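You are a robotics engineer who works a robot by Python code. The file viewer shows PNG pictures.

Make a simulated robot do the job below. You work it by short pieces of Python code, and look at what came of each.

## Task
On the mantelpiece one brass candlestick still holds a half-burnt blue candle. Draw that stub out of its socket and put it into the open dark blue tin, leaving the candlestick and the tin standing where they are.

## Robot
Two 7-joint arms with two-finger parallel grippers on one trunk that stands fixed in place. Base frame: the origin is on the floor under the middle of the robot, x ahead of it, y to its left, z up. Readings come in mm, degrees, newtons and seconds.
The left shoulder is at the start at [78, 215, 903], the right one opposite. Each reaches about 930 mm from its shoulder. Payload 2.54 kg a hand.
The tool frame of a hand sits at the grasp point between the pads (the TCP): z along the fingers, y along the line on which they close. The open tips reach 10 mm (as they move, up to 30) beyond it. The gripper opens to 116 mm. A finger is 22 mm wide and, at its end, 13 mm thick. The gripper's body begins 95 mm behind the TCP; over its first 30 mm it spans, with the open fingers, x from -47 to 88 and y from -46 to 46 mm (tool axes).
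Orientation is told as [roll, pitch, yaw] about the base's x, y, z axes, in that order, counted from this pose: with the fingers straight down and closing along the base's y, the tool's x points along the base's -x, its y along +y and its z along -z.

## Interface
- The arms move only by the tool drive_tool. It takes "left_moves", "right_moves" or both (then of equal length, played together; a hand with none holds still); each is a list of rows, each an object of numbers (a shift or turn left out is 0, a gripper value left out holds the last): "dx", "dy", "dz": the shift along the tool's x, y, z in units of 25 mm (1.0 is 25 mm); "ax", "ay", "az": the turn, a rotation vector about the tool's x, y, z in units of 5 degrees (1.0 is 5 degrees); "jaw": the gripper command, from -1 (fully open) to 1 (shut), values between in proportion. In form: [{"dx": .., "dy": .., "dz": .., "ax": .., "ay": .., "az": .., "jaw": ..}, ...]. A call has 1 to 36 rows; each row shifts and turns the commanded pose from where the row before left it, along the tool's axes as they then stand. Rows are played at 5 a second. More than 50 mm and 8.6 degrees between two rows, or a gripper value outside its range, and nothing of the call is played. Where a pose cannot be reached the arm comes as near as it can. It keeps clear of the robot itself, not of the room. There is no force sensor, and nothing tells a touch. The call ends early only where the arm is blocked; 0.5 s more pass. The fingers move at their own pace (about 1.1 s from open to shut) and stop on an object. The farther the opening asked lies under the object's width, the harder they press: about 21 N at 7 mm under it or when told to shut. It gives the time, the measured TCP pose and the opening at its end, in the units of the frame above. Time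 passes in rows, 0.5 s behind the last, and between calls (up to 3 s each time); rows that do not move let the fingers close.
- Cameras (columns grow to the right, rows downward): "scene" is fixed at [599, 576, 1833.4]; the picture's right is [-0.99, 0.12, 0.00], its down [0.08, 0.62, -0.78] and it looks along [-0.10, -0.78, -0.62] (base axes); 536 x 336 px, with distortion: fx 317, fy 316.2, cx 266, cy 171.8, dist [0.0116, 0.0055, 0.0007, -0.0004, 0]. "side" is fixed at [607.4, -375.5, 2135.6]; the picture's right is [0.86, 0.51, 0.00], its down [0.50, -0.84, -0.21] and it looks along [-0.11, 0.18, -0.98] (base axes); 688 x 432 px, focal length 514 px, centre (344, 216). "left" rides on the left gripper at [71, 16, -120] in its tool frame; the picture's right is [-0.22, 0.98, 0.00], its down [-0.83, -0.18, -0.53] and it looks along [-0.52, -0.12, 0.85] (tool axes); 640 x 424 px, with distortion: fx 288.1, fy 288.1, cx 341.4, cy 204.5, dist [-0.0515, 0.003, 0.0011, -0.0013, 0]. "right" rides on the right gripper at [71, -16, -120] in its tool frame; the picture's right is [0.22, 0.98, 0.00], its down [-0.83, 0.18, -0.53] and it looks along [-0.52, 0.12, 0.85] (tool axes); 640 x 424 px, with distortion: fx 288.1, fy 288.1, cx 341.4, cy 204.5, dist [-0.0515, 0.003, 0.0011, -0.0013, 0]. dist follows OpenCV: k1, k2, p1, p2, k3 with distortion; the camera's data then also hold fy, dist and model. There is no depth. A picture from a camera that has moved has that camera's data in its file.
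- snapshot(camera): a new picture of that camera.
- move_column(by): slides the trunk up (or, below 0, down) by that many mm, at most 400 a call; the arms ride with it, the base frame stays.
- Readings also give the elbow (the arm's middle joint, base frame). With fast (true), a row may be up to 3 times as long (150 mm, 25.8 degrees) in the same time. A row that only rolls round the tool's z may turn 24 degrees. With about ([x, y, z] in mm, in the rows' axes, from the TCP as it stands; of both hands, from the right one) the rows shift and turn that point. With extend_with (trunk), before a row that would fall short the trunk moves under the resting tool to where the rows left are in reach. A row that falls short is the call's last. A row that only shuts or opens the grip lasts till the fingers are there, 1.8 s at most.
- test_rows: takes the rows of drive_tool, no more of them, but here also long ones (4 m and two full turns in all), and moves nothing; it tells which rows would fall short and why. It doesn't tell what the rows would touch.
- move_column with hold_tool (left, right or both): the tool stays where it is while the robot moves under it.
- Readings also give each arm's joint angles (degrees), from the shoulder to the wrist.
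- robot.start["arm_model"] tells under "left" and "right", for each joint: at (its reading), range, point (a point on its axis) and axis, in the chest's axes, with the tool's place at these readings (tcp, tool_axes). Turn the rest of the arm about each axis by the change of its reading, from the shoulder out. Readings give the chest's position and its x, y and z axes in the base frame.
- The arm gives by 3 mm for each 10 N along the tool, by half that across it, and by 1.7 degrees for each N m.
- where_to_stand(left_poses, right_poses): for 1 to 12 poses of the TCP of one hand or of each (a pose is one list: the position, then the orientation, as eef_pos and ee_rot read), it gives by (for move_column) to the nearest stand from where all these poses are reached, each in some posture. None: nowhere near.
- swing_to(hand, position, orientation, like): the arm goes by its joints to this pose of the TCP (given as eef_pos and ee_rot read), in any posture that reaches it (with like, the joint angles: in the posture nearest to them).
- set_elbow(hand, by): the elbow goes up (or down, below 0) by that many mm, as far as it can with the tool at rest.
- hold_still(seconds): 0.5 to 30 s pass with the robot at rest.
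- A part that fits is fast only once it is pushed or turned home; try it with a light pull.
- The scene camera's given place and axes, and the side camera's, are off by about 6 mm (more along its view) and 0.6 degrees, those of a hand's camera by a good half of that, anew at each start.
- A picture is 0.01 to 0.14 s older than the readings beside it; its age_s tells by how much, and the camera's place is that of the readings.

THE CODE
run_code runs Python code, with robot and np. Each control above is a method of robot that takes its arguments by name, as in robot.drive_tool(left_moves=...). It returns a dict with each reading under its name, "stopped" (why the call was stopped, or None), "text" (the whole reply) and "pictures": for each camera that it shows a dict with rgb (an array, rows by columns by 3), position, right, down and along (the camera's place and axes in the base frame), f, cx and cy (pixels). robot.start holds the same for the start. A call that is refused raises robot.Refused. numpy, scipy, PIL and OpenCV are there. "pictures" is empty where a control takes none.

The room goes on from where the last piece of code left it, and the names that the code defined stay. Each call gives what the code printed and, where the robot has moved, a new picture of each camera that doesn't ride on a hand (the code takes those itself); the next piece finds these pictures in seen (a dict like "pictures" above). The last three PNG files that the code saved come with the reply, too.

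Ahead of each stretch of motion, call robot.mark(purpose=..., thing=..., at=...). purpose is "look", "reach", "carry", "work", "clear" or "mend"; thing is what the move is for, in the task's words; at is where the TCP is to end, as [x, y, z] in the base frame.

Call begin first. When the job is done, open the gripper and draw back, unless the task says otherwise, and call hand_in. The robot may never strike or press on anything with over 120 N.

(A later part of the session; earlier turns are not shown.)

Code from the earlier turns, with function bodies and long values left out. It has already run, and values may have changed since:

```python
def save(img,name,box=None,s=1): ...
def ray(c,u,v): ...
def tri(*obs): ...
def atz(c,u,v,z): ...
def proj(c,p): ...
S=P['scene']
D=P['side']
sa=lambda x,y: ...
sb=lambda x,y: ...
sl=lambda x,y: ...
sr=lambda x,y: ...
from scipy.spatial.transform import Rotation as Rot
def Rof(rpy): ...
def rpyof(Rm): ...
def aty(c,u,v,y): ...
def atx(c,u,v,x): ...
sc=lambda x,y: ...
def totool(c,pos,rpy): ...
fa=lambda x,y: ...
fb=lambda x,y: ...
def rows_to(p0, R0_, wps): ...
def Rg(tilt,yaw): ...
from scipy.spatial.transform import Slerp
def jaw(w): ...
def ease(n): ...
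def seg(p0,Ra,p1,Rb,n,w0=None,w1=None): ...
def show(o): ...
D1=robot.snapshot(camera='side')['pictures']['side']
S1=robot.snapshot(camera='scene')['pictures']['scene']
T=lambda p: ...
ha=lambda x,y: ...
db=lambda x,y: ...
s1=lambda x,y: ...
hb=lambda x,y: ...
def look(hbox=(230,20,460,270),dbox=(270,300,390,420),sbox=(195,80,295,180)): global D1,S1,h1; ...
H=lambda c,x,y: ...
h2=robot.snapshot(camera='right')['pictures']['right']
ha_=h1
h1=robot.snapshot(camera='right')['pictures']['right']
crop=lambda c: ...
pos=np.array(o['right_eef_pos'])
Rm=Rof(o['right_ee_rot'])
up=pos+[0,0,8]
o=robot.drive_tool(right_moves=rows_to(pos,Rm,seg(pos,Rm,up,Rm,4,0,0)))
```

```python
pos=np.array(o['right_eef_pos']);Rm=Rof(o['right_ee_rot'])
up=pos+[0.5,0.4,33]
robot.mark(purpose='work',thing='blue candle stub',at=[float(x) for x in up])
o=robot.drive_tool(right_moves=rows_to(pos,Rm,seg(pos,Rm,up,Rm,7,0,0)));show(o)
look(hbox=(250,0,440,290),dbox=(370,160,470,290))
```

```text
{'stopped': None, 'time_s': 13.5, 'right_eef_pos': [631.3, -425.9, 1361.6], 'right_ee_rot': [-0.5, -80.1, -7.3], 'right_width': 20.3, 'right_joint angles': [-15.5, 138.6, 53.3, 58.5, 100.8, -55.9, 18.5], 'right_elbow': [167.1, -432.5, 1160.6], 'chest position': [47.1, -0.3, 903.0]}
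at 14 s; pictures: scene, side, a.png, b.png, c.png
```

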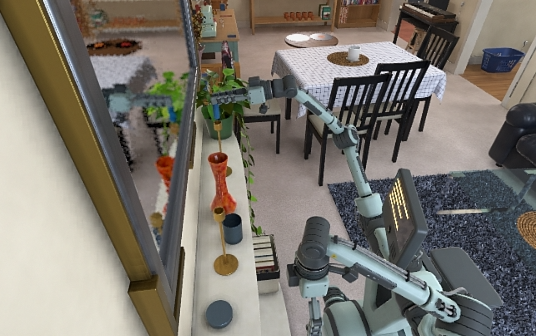

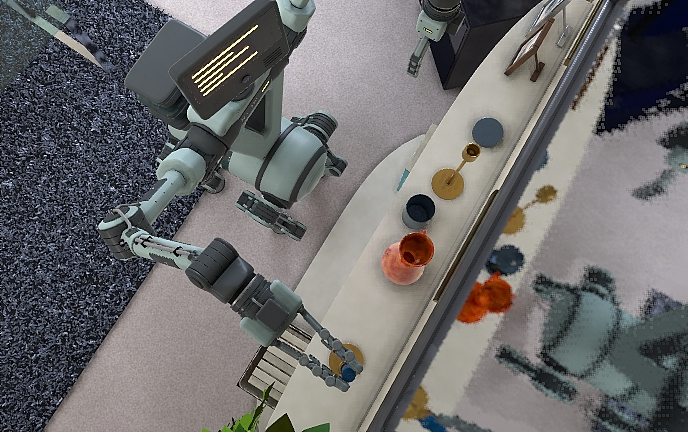

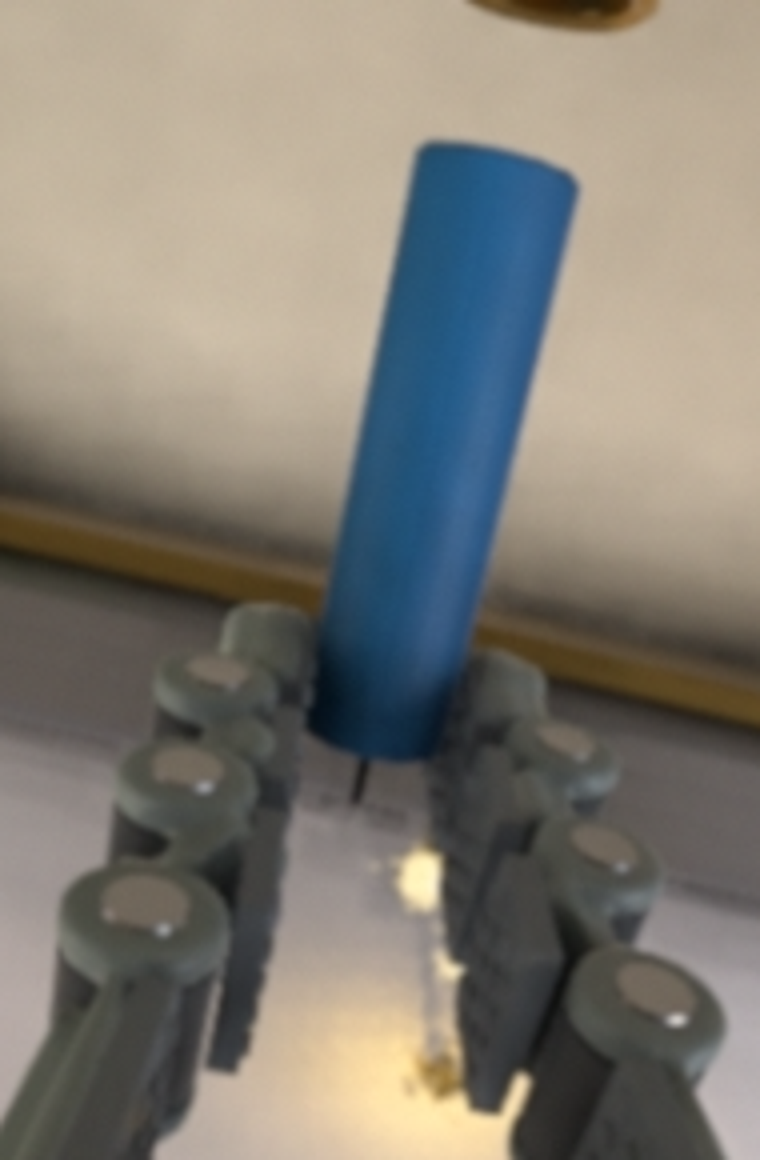

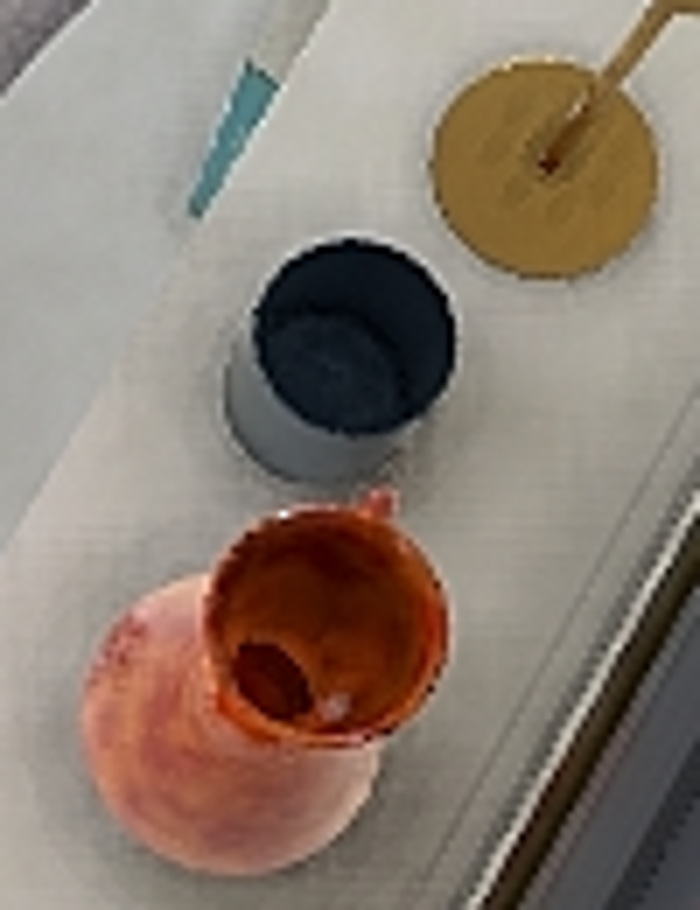

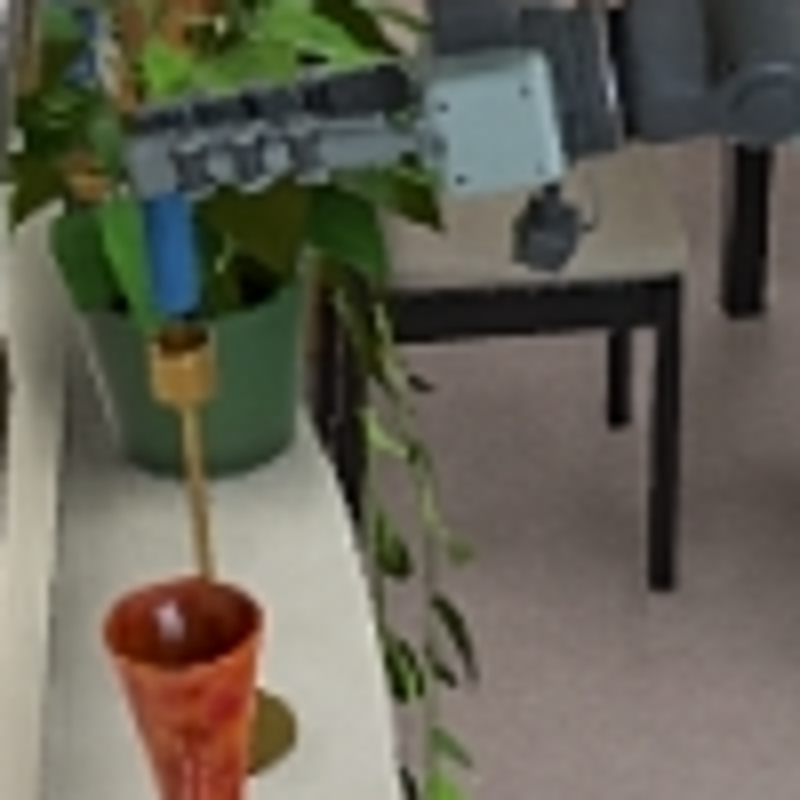

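```python
pos=np.array(o['right_eef_pos']);Rm=Rof(o['right_ee_rot'])
Hh=lambda x,y:(h1,250+x/4-.5,y/4-.5)
b=(atx(*Hh(417,155),647)+atx(*Hh(578,188),647))/2;t_=(atx(*Hh(308,725),647)+atx(*Hh(443,755),647))/2
print('bottom',b,'top',t_,'len',np.linalg.norm(b-t_))
cb_t=Rm.T@(b-pos);ct_t=Rm.T@(t_-pos);print(cb_t,ct_t)
Dd=lambda x,y:(D1,370+x/7-.5,160+y/7-.5)
print('tin rim',tri(Dd(355,336),sa(329,641)), [atz(*Dd(*p),1117) for p in [(253,336),(457,336),(355,237),(355,435)]])
print('handle',atz(*Dd(388,492),1250))
G2=Rg(10,2)
tin=np.array([622.,-89.,1117.])
axis_t=np.array([ct_t[0],0,ct_t[2]])
end=np.array([tin[0],tin[1],tin[2]+18+np.linalg.norm(b-t_)])-G2@axis_t
print('end',end)
def bez(Pts,s):
    Pts=[np.array(p,float) for p in Pts]
    while len(Pts)>1: Pts=[a*(1-s)+b*s for a,b in zip(Pts[:-1],Pts[1:])]
    return Pts[0]
ctrl=[pos,pos+[-70,60,5],[520,-230,1310],[545,-85,1270],end+[0,0,45],end]
ss=np.linspace(0,1,400);pp=np.array([bez(ctrl,s) for s in ss]);cl=np.r_[0,np.cumsum(np.linalg.norm(np.diff(pp,axis=0),axis=1))]
print(cl[-1])
sl_=Slerp([0,1],Rot.from_matrix([Rm,G2]))
wps=[(bez(ctrl,np.interp(e*cl[-1],cl,ss)),sl_(min(e,1)).as_matrix(),1.0) for e in ease(20)]
for q,Q,_ in wps:
    tip=q+Q[:,2]*30;cb=q+Q@cb_t
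    print(q.round(0),'tip-vase axis',round(np.hypot(*(tip[:2]-[648,-202]))),'candle bottom z',round(cb[2]),'cand-vase',round(np.hypot(*(cb[:2]-[648,-202]))))
rows=rows_to(pos,Rm,wps)
print(robot.test_rows(right_moves=rows+rows_to(end,G2,[(end-[0,0,80],G2,1)]))['text'])
```

```text
bottom [ 647.   -428.05 1290.4 ] top [ 647.   -426.9  1359.25] len 68.85960354228006
[67.41540725  0.10539214 27.85146779] [-0.38424684  1.14147236 15.86070286]
tin rim (array([ 620.4,  -95.2, 1117.5]), [0.5, 0.5]) [array([ 594.6, -110.2, 1117. ]), array([ 645.4,  -79.8, 1117. ]), array([ 605.5,  -69.1, 1117. ]), array([ 634.2, -120.6, 1117. ])]
handle [ 644.9 -162.4 1250. ]
end [ 606.32308886  -89.5474498  1206.23537643]
424.6858337852569
[ 629. -424. 1362.] tip-vase axis 226 candle bottom z 1291 cand-vase 224
[ 624. -419. 1362.] tip-vase axis 221 candle bottom z 1291 cand-vase 219
[ 615. -410. 1361.] tip-vase axis 211 candle bottom z 1290 cand-vase 210
[ 604. -396. 1360.] tip-vase axis 198 candle bottom z 1289 cand-vase 198
[ 593. -378. 1357.] tip-vase axis 181 candle bottom z 1285 cand-vase 182
[ 581. -356. 1351.] tip-vase axis 161 candle bottom z 1280 cand-vase 164
[ 571. -330. 1345.] tip-vase axis 139 candle bottom z 1273 cand-vase 143
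[ 563. -302. 1336.] tip-vase axis 117 candle bottom z 1265 cand-vase 123
[ 556. -272. 1326.] tip-vase axis 95 candle bottom z 1255 cand-vase 104
[ 553. -240. 1316.] tip-vase axis 77 candle bottom z 1245 cand-vase 88
[ 552. -209. 1305.] tip-vase axis 67 candle bottom z 1233 cand-vase 80
[ 555. -179. 1293.] tip-vase axis 67 candle bottom z 1222 cand-vase 81
[ 560. -151. 1281.] tip-vase axis 77 candle bottom z 1210 cand-vase 88
[ 569. -127. 1268.] tip-vase axis 90 candle bottom z 1197 cand-vase 98
[ 579. -108. 1255.] tip-vase axis 102 candle bottom z 1184 cand-vase 108
[ 591.  -96. 1242.] tip-vase axis 110 candle bottom z 1171 cand-vase 114
[ 600.  -91. 1228.] tip-vase axis 113 candle bottom z 1157 cand-vase 116
[ 605.  -90. 1217.] tip-vase axis 114 candle bottom z 1145 cand-vase 116
[ 606.  -90. 1209.] tip-vase axis 114 candle bottom z 1138 cand-vase 116
[ 606.  -90. 1206.] tip-vase axis 114 candle bottom z 1135 cand-vase 116
every row is in reach
at 14 s; pictures: scene, side
```

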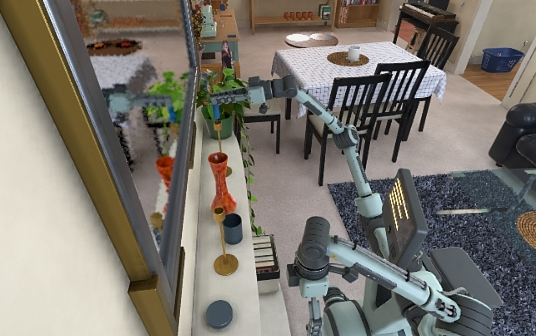

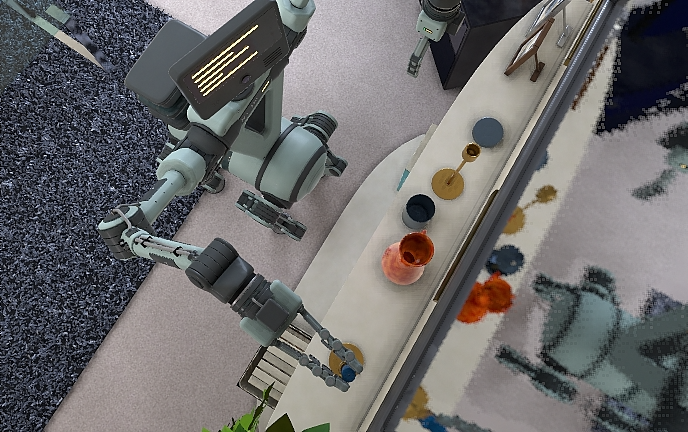

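```python
ctrl[-1]=end=end+[-1,-1.5,0];ctrl[-2]=end+[0,0,45]
pp=np.array([bez(ctrl,s) for s in ss]);cl=np.r_[0,np.cumsum(np.linalg.norm(np.diff(pp,axis=0),axis=1))]
wps=[(bez(ctrl,np.interp(e*cl[-1],cl,ss)),sl_(min(e,1)).as_matrix(),1.0) for e in ease(20)]
robot.mark(purpose='carry',thing='blue candle stub',at=[float(x) for x in end])
o=robot.drive_tool(right_moves=rows_to(pos,Rm,wps));show(o)
look(hbox=(220,0,500,260),dbox=(370,160,470,270),sbox=(195,165,295,265))
```

```text
{'stopped': None, 'time_s': 17.8, 'right_eef_pos': [606.8, -92.2, 1207.1], 'right_ee_rot': [0.8, -80.0, 1.1], 'right_width': 20.3, 'right_joint angles': [-29.5, 145.7, 75.6, 101.2, 68.5, -67.5, 72.6], 'right_elbow': [228.8, -395.8, 1161.3], 'chest position': [47.1, -0.3, 903.5]}
at 18 s; pictures: scene, side, a.png, b.png, c.png
```

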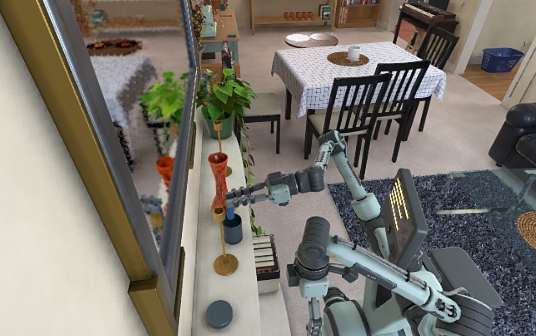

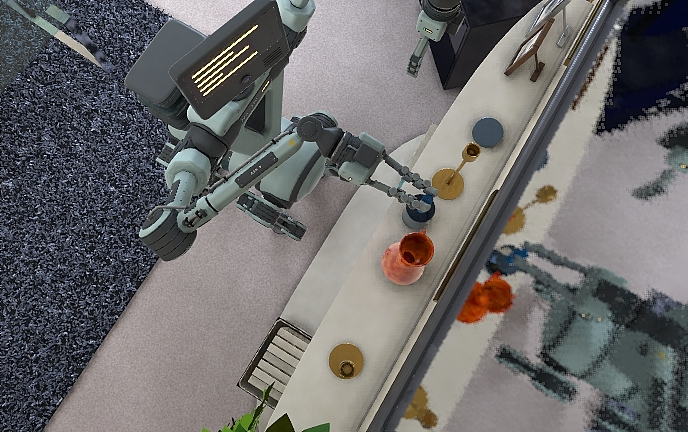

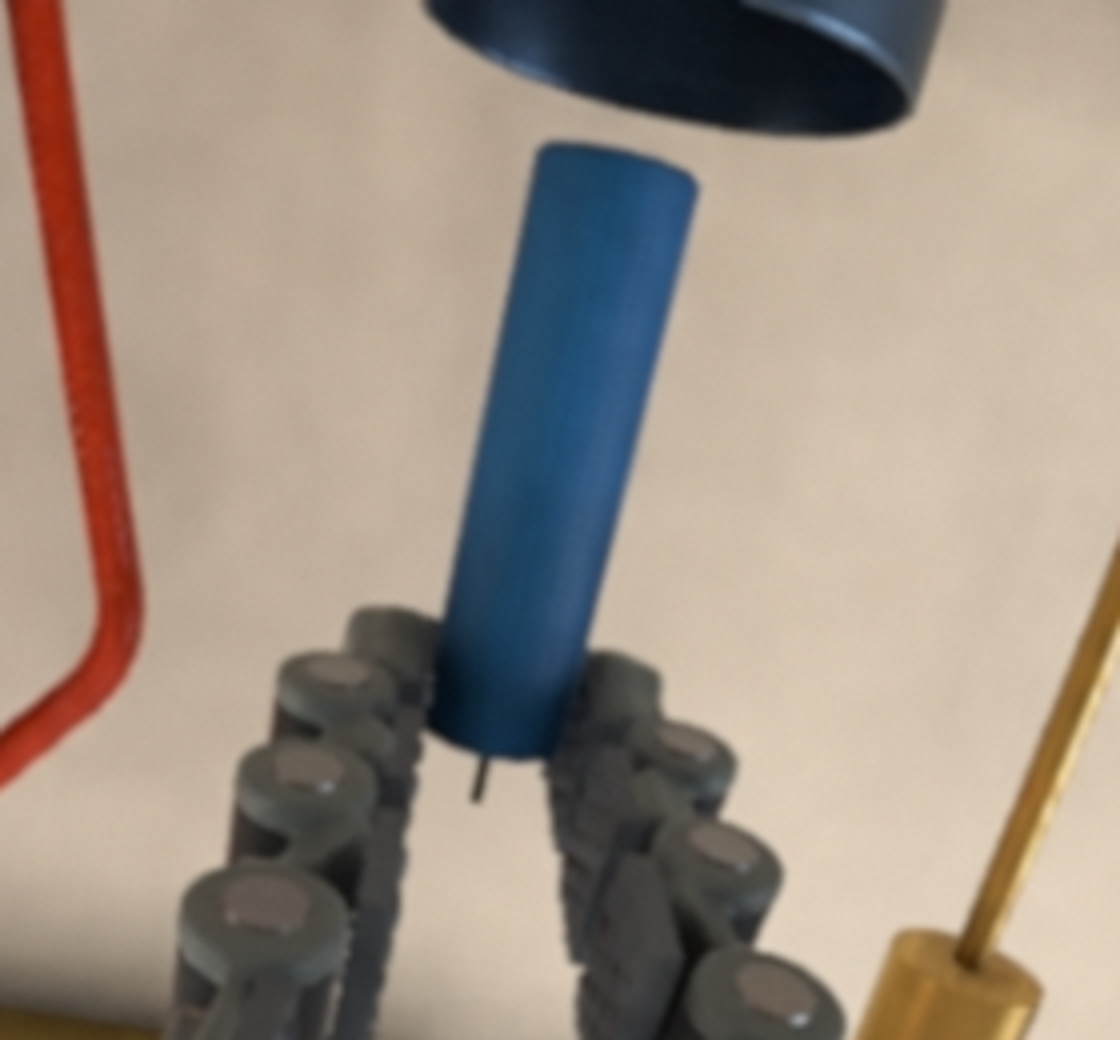

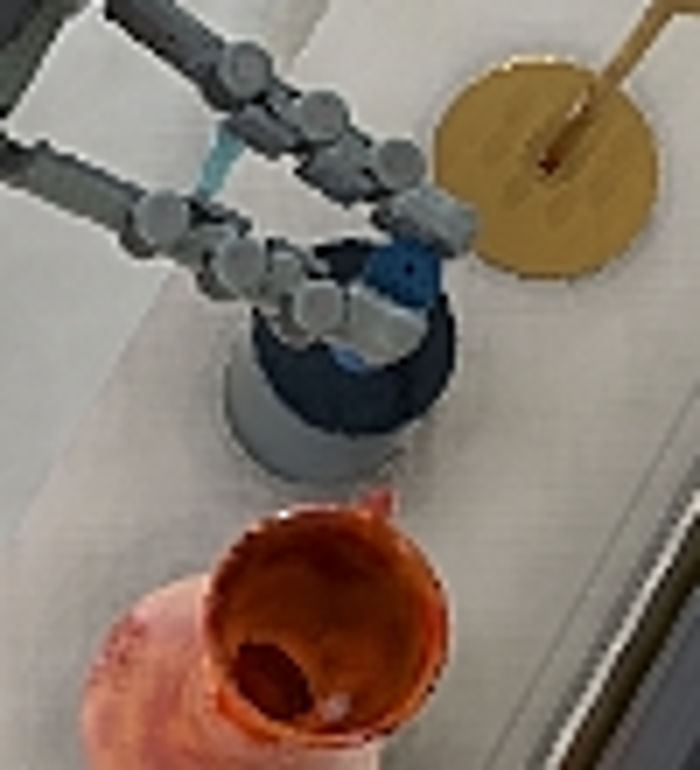

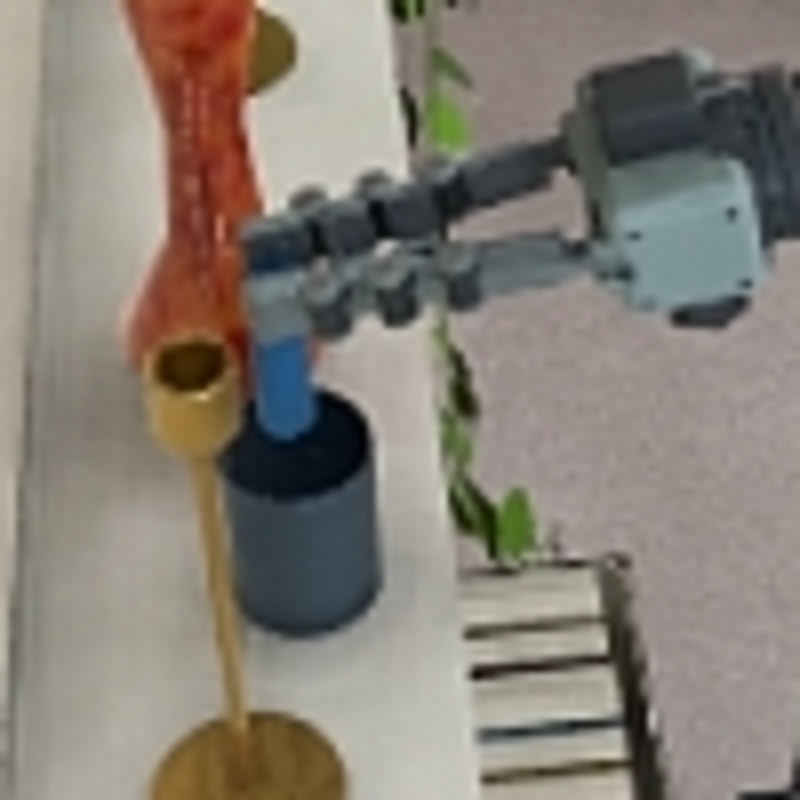

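```python
from scipy.optimize import least_squares
pos=np.array(o['right_eef_pos']);Rm=Rof(o['right_ee_rot'])
Hh=lambda x,y:(h1,220+x/4-.5,y/4-.5)
rim=[(424,0),(440,27),(480,55),(540,83),(620,108),(700,126),(780,137),(850,136),(895,126),(914,104),(900,72),(860,42),(800,14),(750,0)]
for z in (1112,1115,1118,1121,1124):
    q=np.array([atz(*Hh(*p),z)[:2] for p in rim])
    f=least_squares(lambda v:np.hypot(*(q-v[:2]).T)-v[2],[620,-90,29]);print(z,f.x.round(1),np.std(f.fun).round(2))
ctop=pos+Rm@ct_t
print('candle top',ctop,'bottom',pos+Rm@cb_t)
print('side cam candle top',atz(*Dd(407,272),ctop[2]),'tin',[atz(*Dd(355,336),z) for z in (1115,1120)])
s2=lambda x,y:(S1,195+x/8-.5,165+y/8-.5)
print('scene: candle bottom',aty(*s2(288,420),-92),'rim',aty(*s2(296,443),-92),'tin bottom',aty(*s2(304,578),-92), aty(*s2(304,636),-92+29))
```

```text
1112 [675.  -79.9  37.9] 0.49
1115 [662.5 -81.9  35.5] 0.47
1118 [650.  -83.9  33.1] 0.42
1121 [637.4 -86.   30.7] 0.39
1124 [624.9 -88.   28.4] 0.37
candle top [ 622.4401989   -90.53663055 1204.72726309] bottom [ 622.50527115  -91.40410321 1135.87315459]
side cam candle top [ 622.2  -96.8 1204.7] tin [array([ 620. ,  -94.5, 1115. ]), array([ 619.9,  -95.9, 1120. ])]
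scene: candle bottom [ 623.7  -92.  1133.3] rim [ 621.6  -92.  1120.4] tin bottom [ 623.7  -92.  1042.5] [ 624.8  -63.  1042.7]
at 18 s; pictures: none, as the robot has not moved
```

```python
low=pos+[-1.5,1.5,-63]
robot.mark(purpose='carry',thing='blue candle stub',at=[float(x) for x in low])
o=robot.drive_tool(right_moves=rows_to(pos,Rm,seg(pos,Rm,low,Rm,8,0,0)));show(o)
look(hbox=(220,0,500,260),dbox=(370,160,470,270),sbox=(195,165,295,265))
```

```text
{'stopped': None, 'time_s': 19.7, 'right_eef_pos': [604.4, -90.4, 1145.8], 'right_ee_rot': [0.7, -79.9, 1.1], 'right_width': 20.3, 'right_joint angles': [-32.0, 143.5, 73.1, 110.6, 61.6, -68.0, 81.8], 'right_elbow': [236.7, -409.6, 1148.6], 'chest position': [47.1, -0.3, 903.1]}
at 20 s; pictures: scene, side, a.png, b.png, c.png
```

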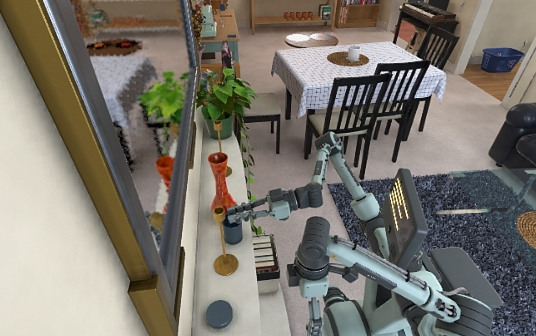

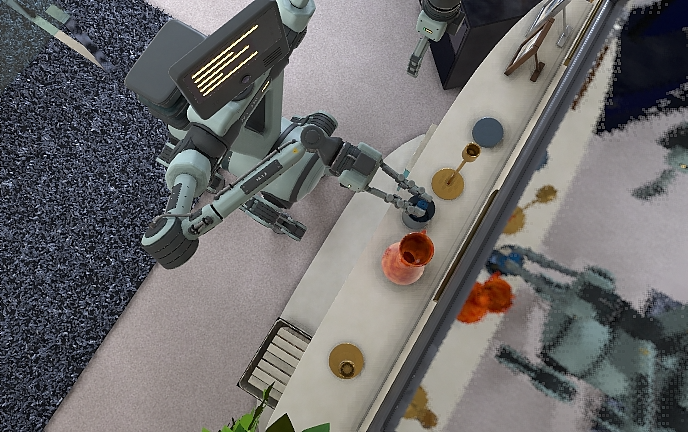

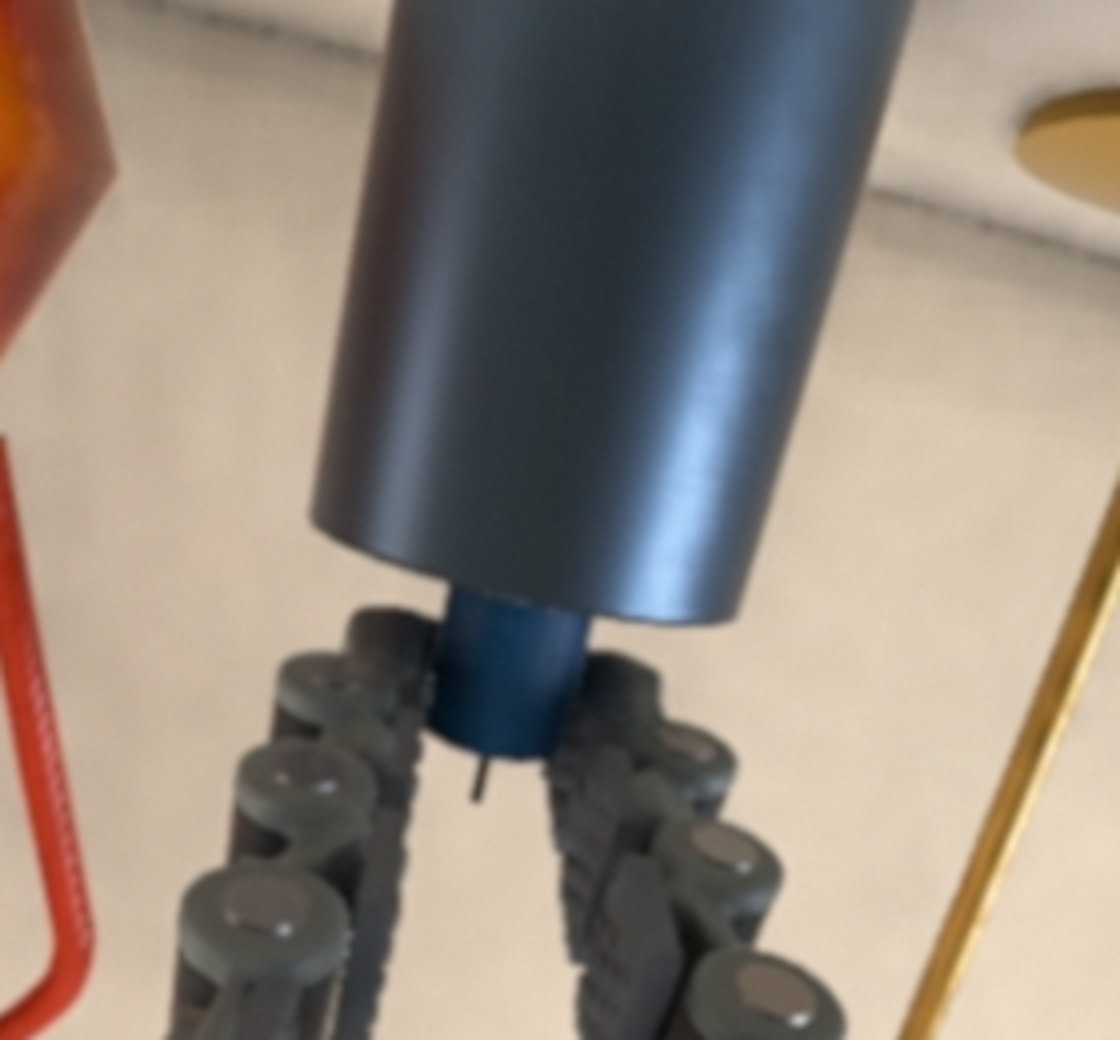

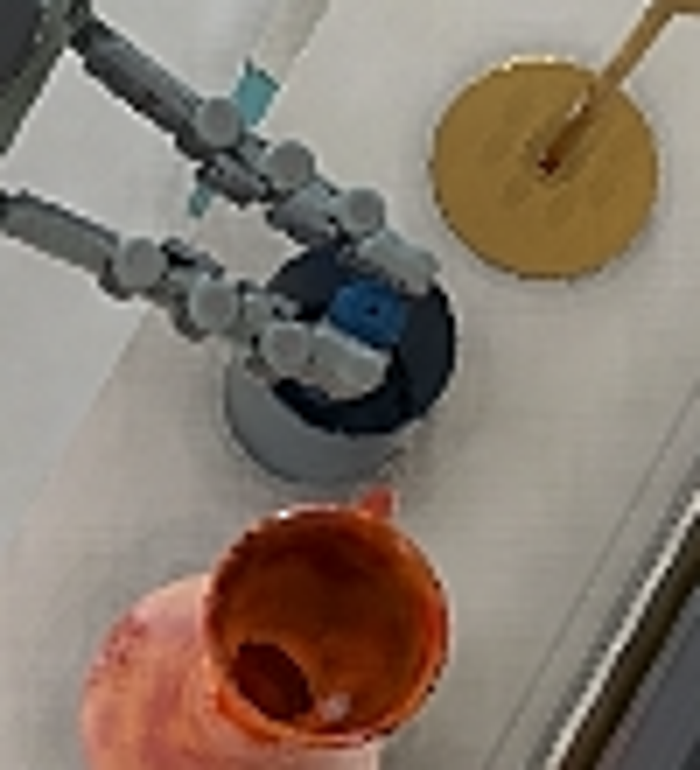

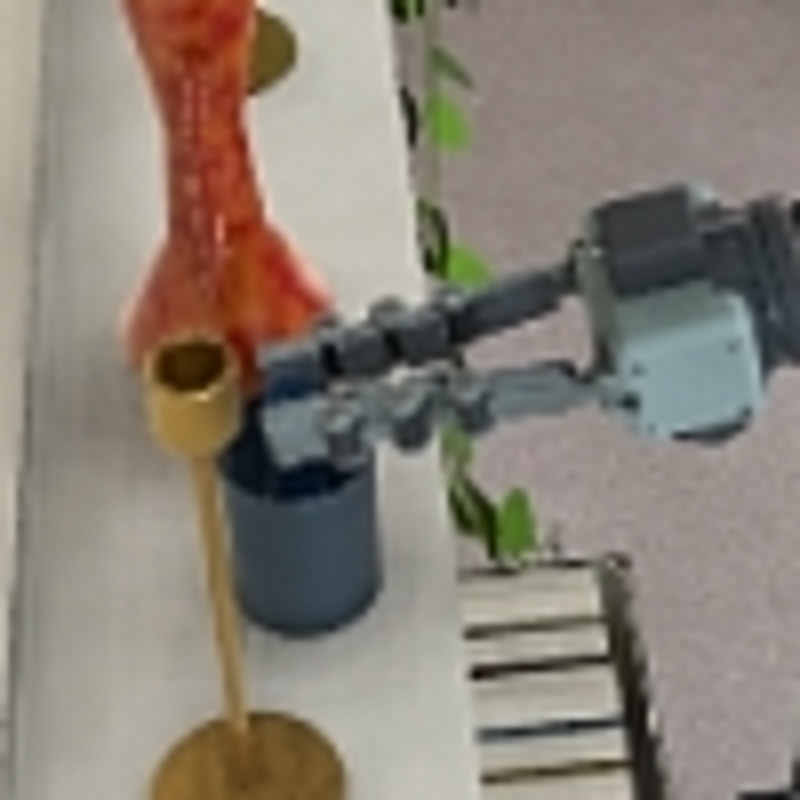

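```python
pos=np.array(o['right_eef_pos']);Rm=Rof(o['right_ee_rot'])
a=atx(*Hh(310,515),621);b_=atx(*Hh(736,620),621);print(a,b_,atx(*Hh(520,601),621-28.5))
tipz=(pos+Rm@[11,0,29])[2];gap=tipz-(a[2]+b_[2])/2;print('gap',gap)
d=float(np.clip(gap-4,0,6));low=pos+[0,0,-d]
if d>2:
    robot.mark(purpose='carry',thing='blue candle stub',at=[float(x) for x in low])
    o=robot.drive_tool(right_moves=rows_to(pos,Rm,seg(pos,Rm,low,Rm,2,0,0)));show(o)
robot.mark(purpose='clear',thing='blue candle stub',at=[float(x) for x in o['right_eef_pos']])
o=robot.drive_tool(right_moves=[{'jaw':jaw(36)},{'jaw':jaw(36)}]);show(o)
look(hbox=(220,0,500,260),dbox=(370,160,470,270),sbox=(195,165,295,265))
```

```text
[ 621.  -116.9 1118.6] [ 621.   -60.3 1120.9] [ 592.5  -92.8 1118.7]
gap 10.135209506284582
{'stopped': None, 'time_s': 20.4, 'right_eef_pos': [604.8, -90.7, 1137.9], 'right_ee_rot': [0.9, -80.0, 0.9], 'right_width': 20.3, 'right_joint angles': [-32.3, 143.3, 72.7, 111.5, 60.8, -68.0, 82.8], 'right_elbow': [237.1, -408.3, 1147.4], 'chest position': [47.1, -0.3, 903.1]}
{'stopped': None, 'time_s': 21.6, 'right_eef_pos': [604.9, -90.7, 1137.9], 'right_ee_rot': [0.9, -80.0, 1.0], 'right_width': 35.5, 'right_joint angles': [-32.3, 143.3, 72.7, 111.5, 60.8, -68.0, 82.7], 'right_elbow': [237.1, -408.3, 1147.4], 'chest position': [47.1, -0.3, 903.1]}
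at 22 s; pictures: scene, side, a.png, b.png, c.png
```

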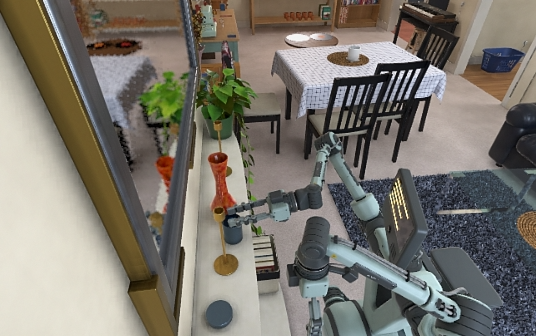

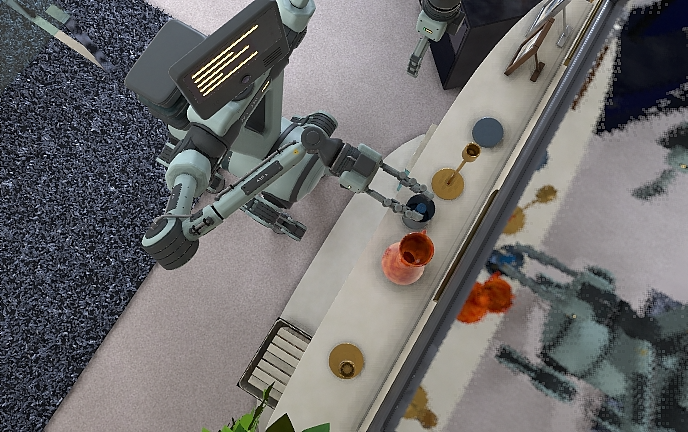

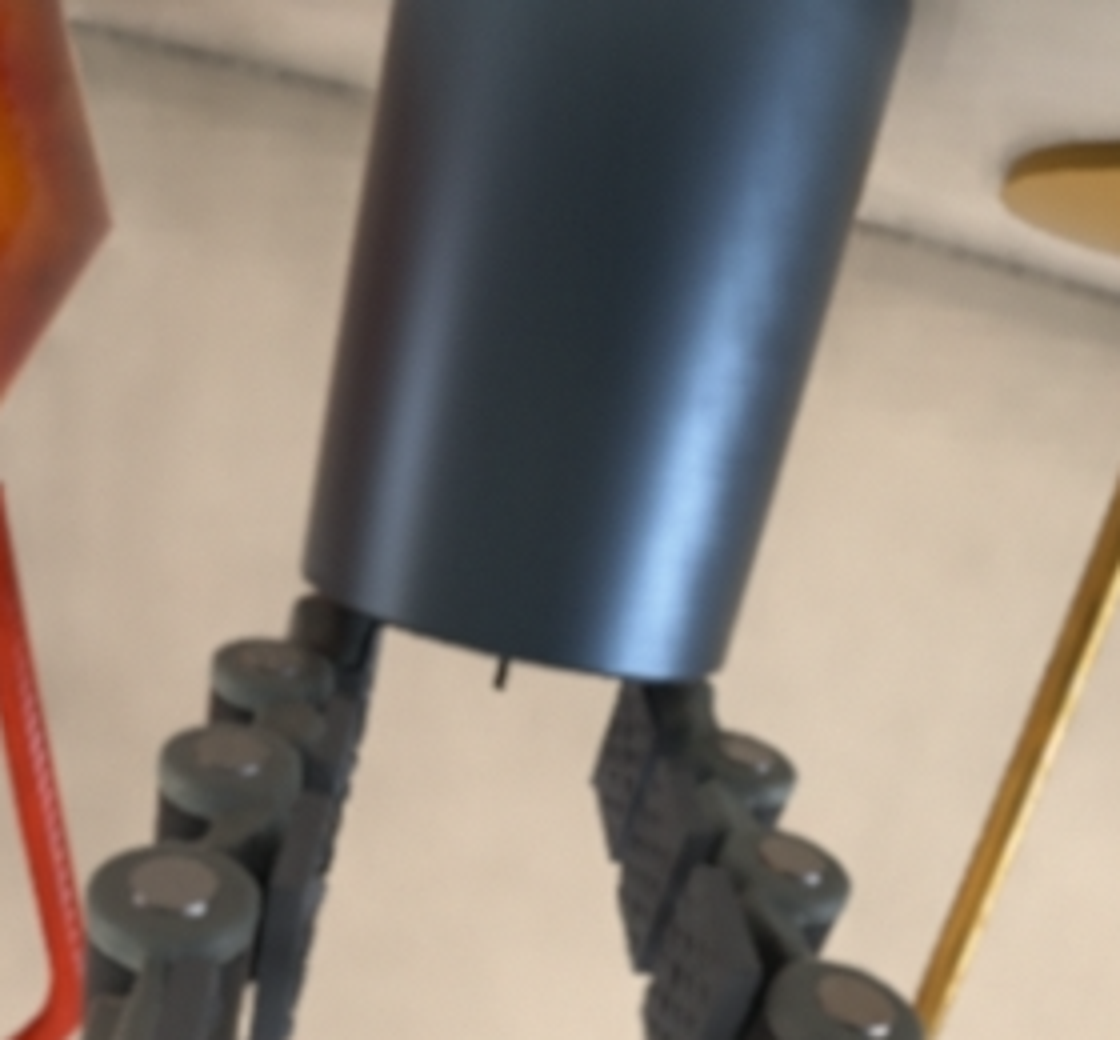

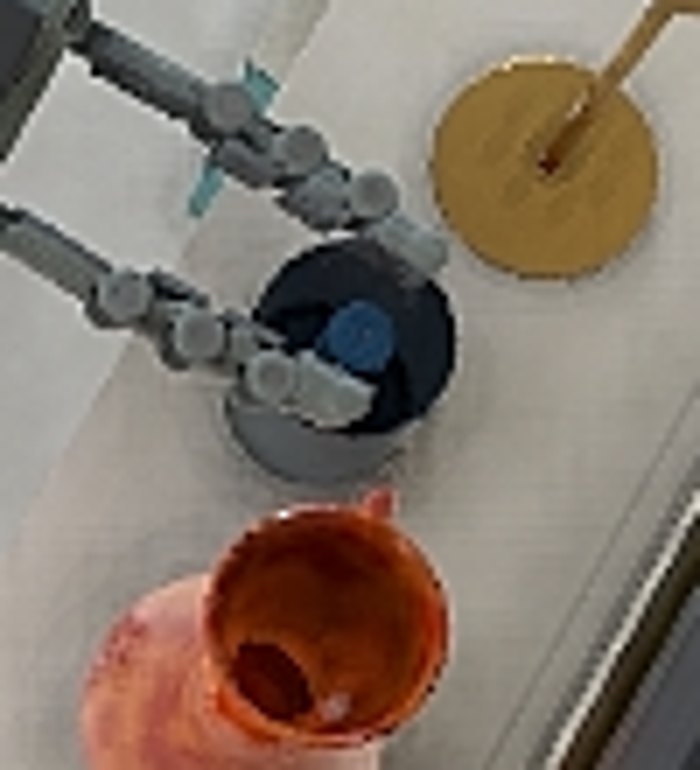

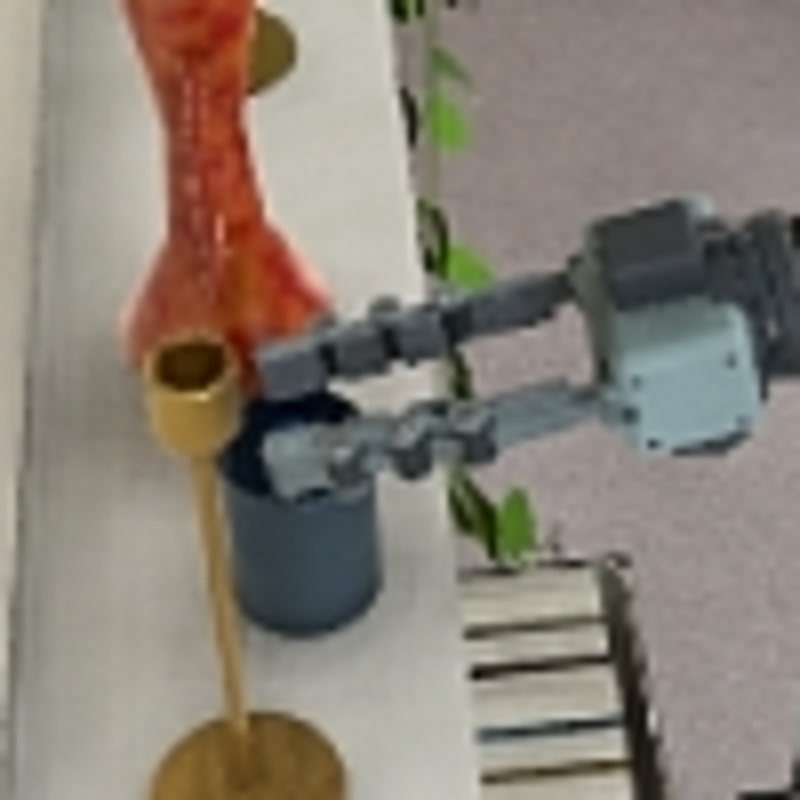

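```python
pos=np.array(o['right_eef_pos']);Rm=Rof(o['right_ee_rot'])
fin=np.array([500.,-135.,1180.])
ctrl=[pos,pos+[-20,0,25],pos+[-70,-5,38],fin]
es=ease(10)
wps=[(bez(ctrl,e),Rm,jaw(36 if e<0.4 else min(116,36+80*(e-0.3)/0.5))) for e in es]
rows=rows_to(pos,Rm,wps)
t=robot.test_rows(right_moves=rows);print(t['text'])
if 'every row' in t['text']:
    robot.mark(purpose='clear',thing='dark blue tin',at=[float(x) for x in fin])
    o=robot.drive_tool(right_moves=rows);show(o)
    D1=robot.snapshot(camera='side')['pictures']['side'];S1=robot.snapshot(camera='scene')['pictures']['scene']
    save(np.hstack([D['rgb'][100:400,310:520],D1['rgb'][100:400,310:520]]),'a.png',None,3.5)
    save(np.hstack([S['rgb'][90:336,190:280],S1['rgb'][90:336,190:280]]),'b.png',None,4.5)
```

```text
every row is in reach
{'stopped': None, 'time_s': 23.9, 'right_eef_pos': [499.1, -135.2, 1181.0], 'right_ee_rot': [1.5, -79.8, 0.8], 'right_width': 115.9, 'right_joint angles': [-21.2, 132.5, 78.9, 120.6, 74.1, -75.5, 75.4], 'right_elbow': [172.6, -460.1, 1139.3], 'chest position': [47.1, -0.3, 903.8]}
at 24 s; pictures: scene, side, a.png, b.png
```

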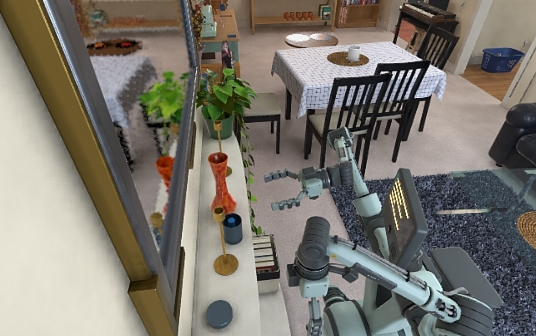

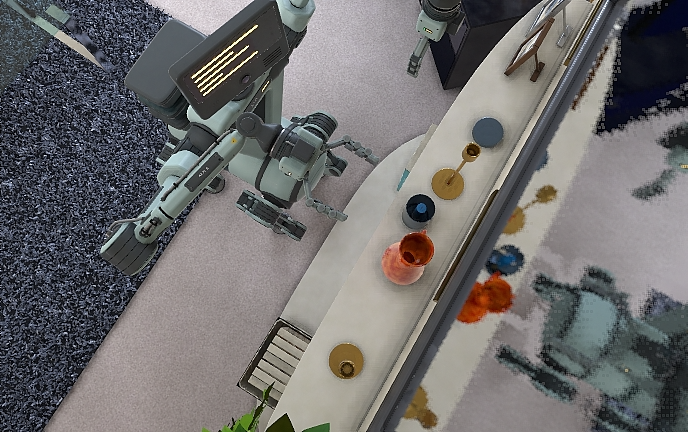

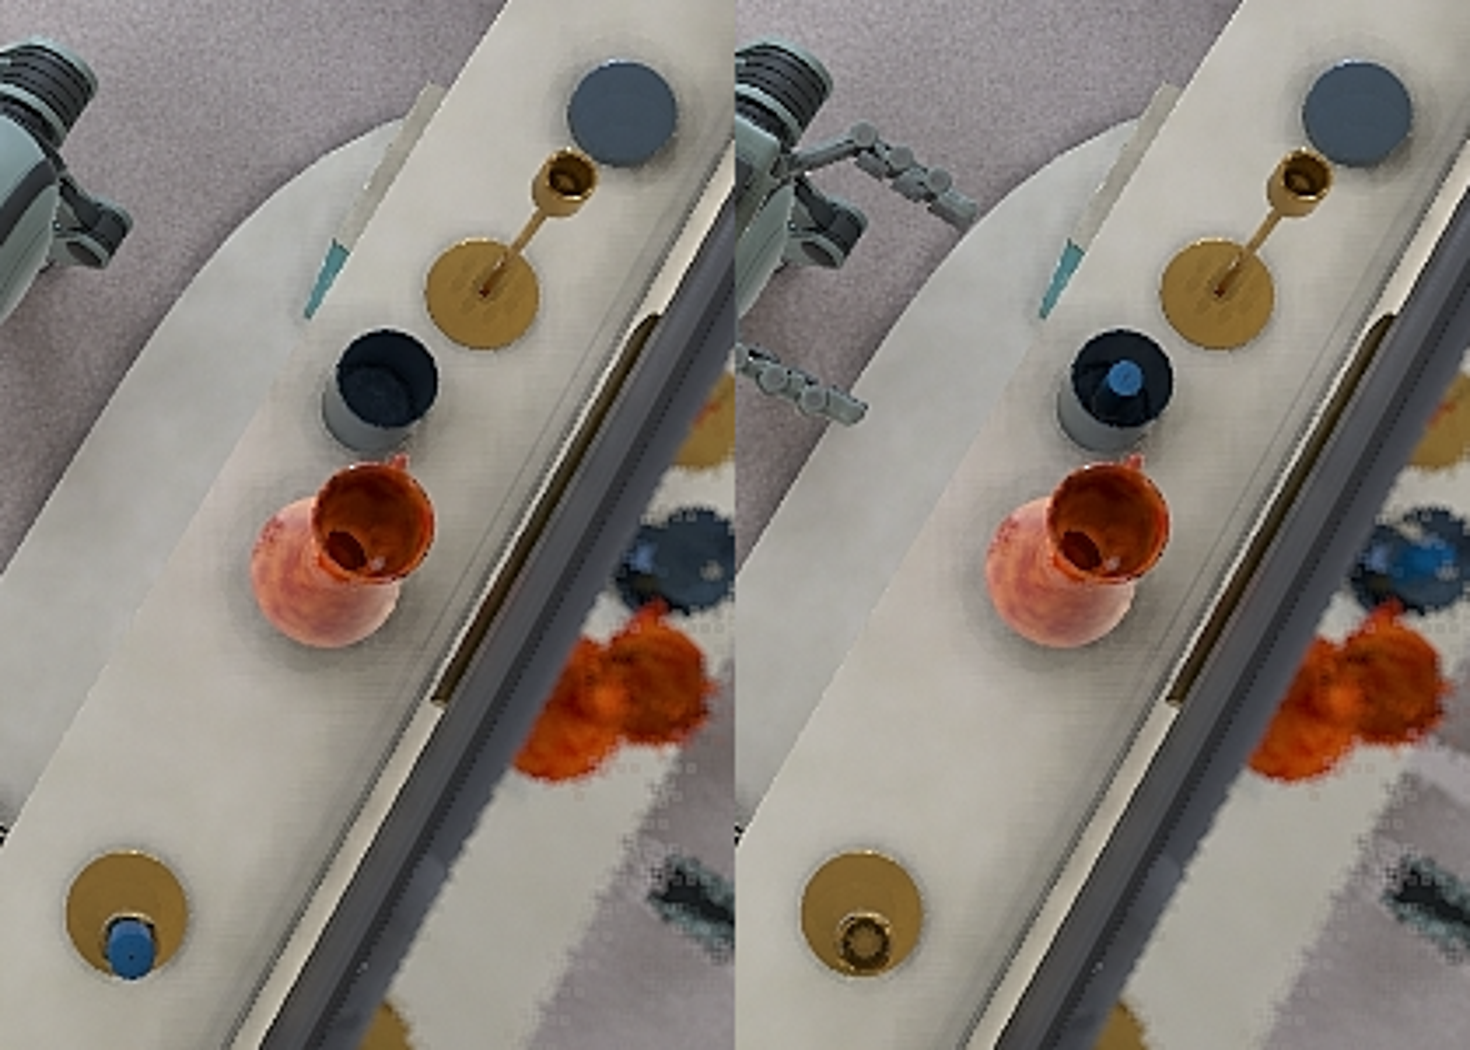

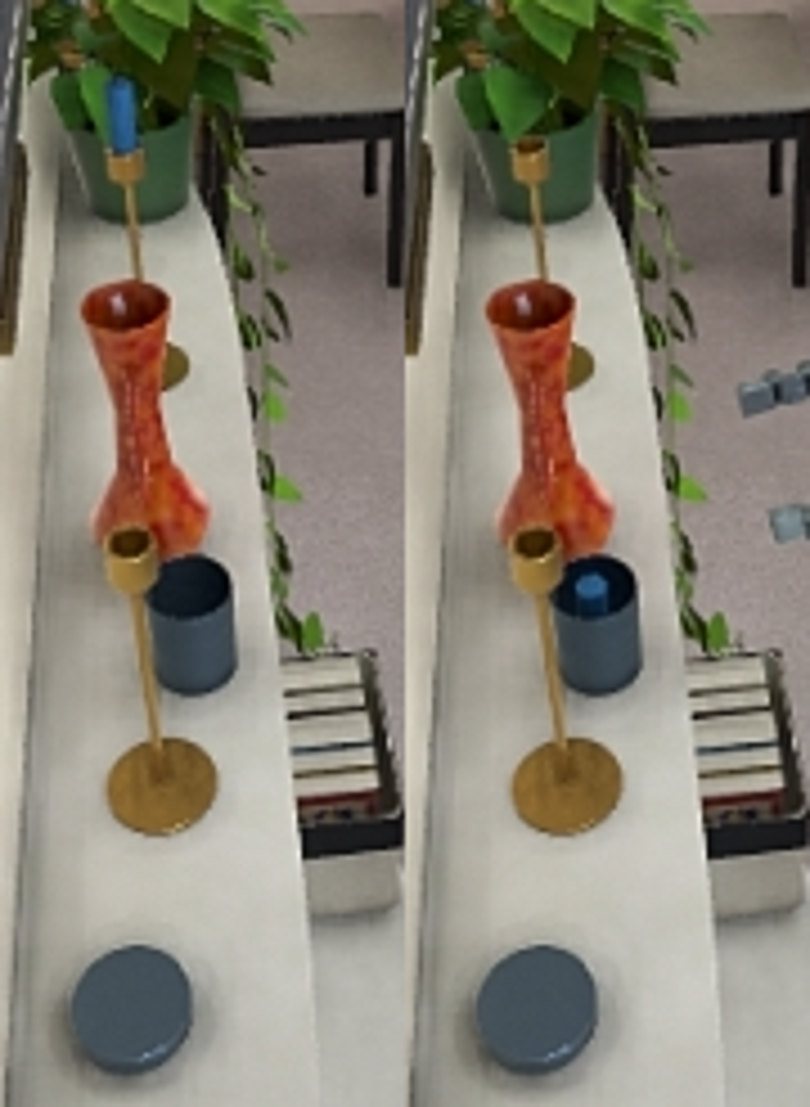

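Request:
hand_in()

```text
Handed in.
```

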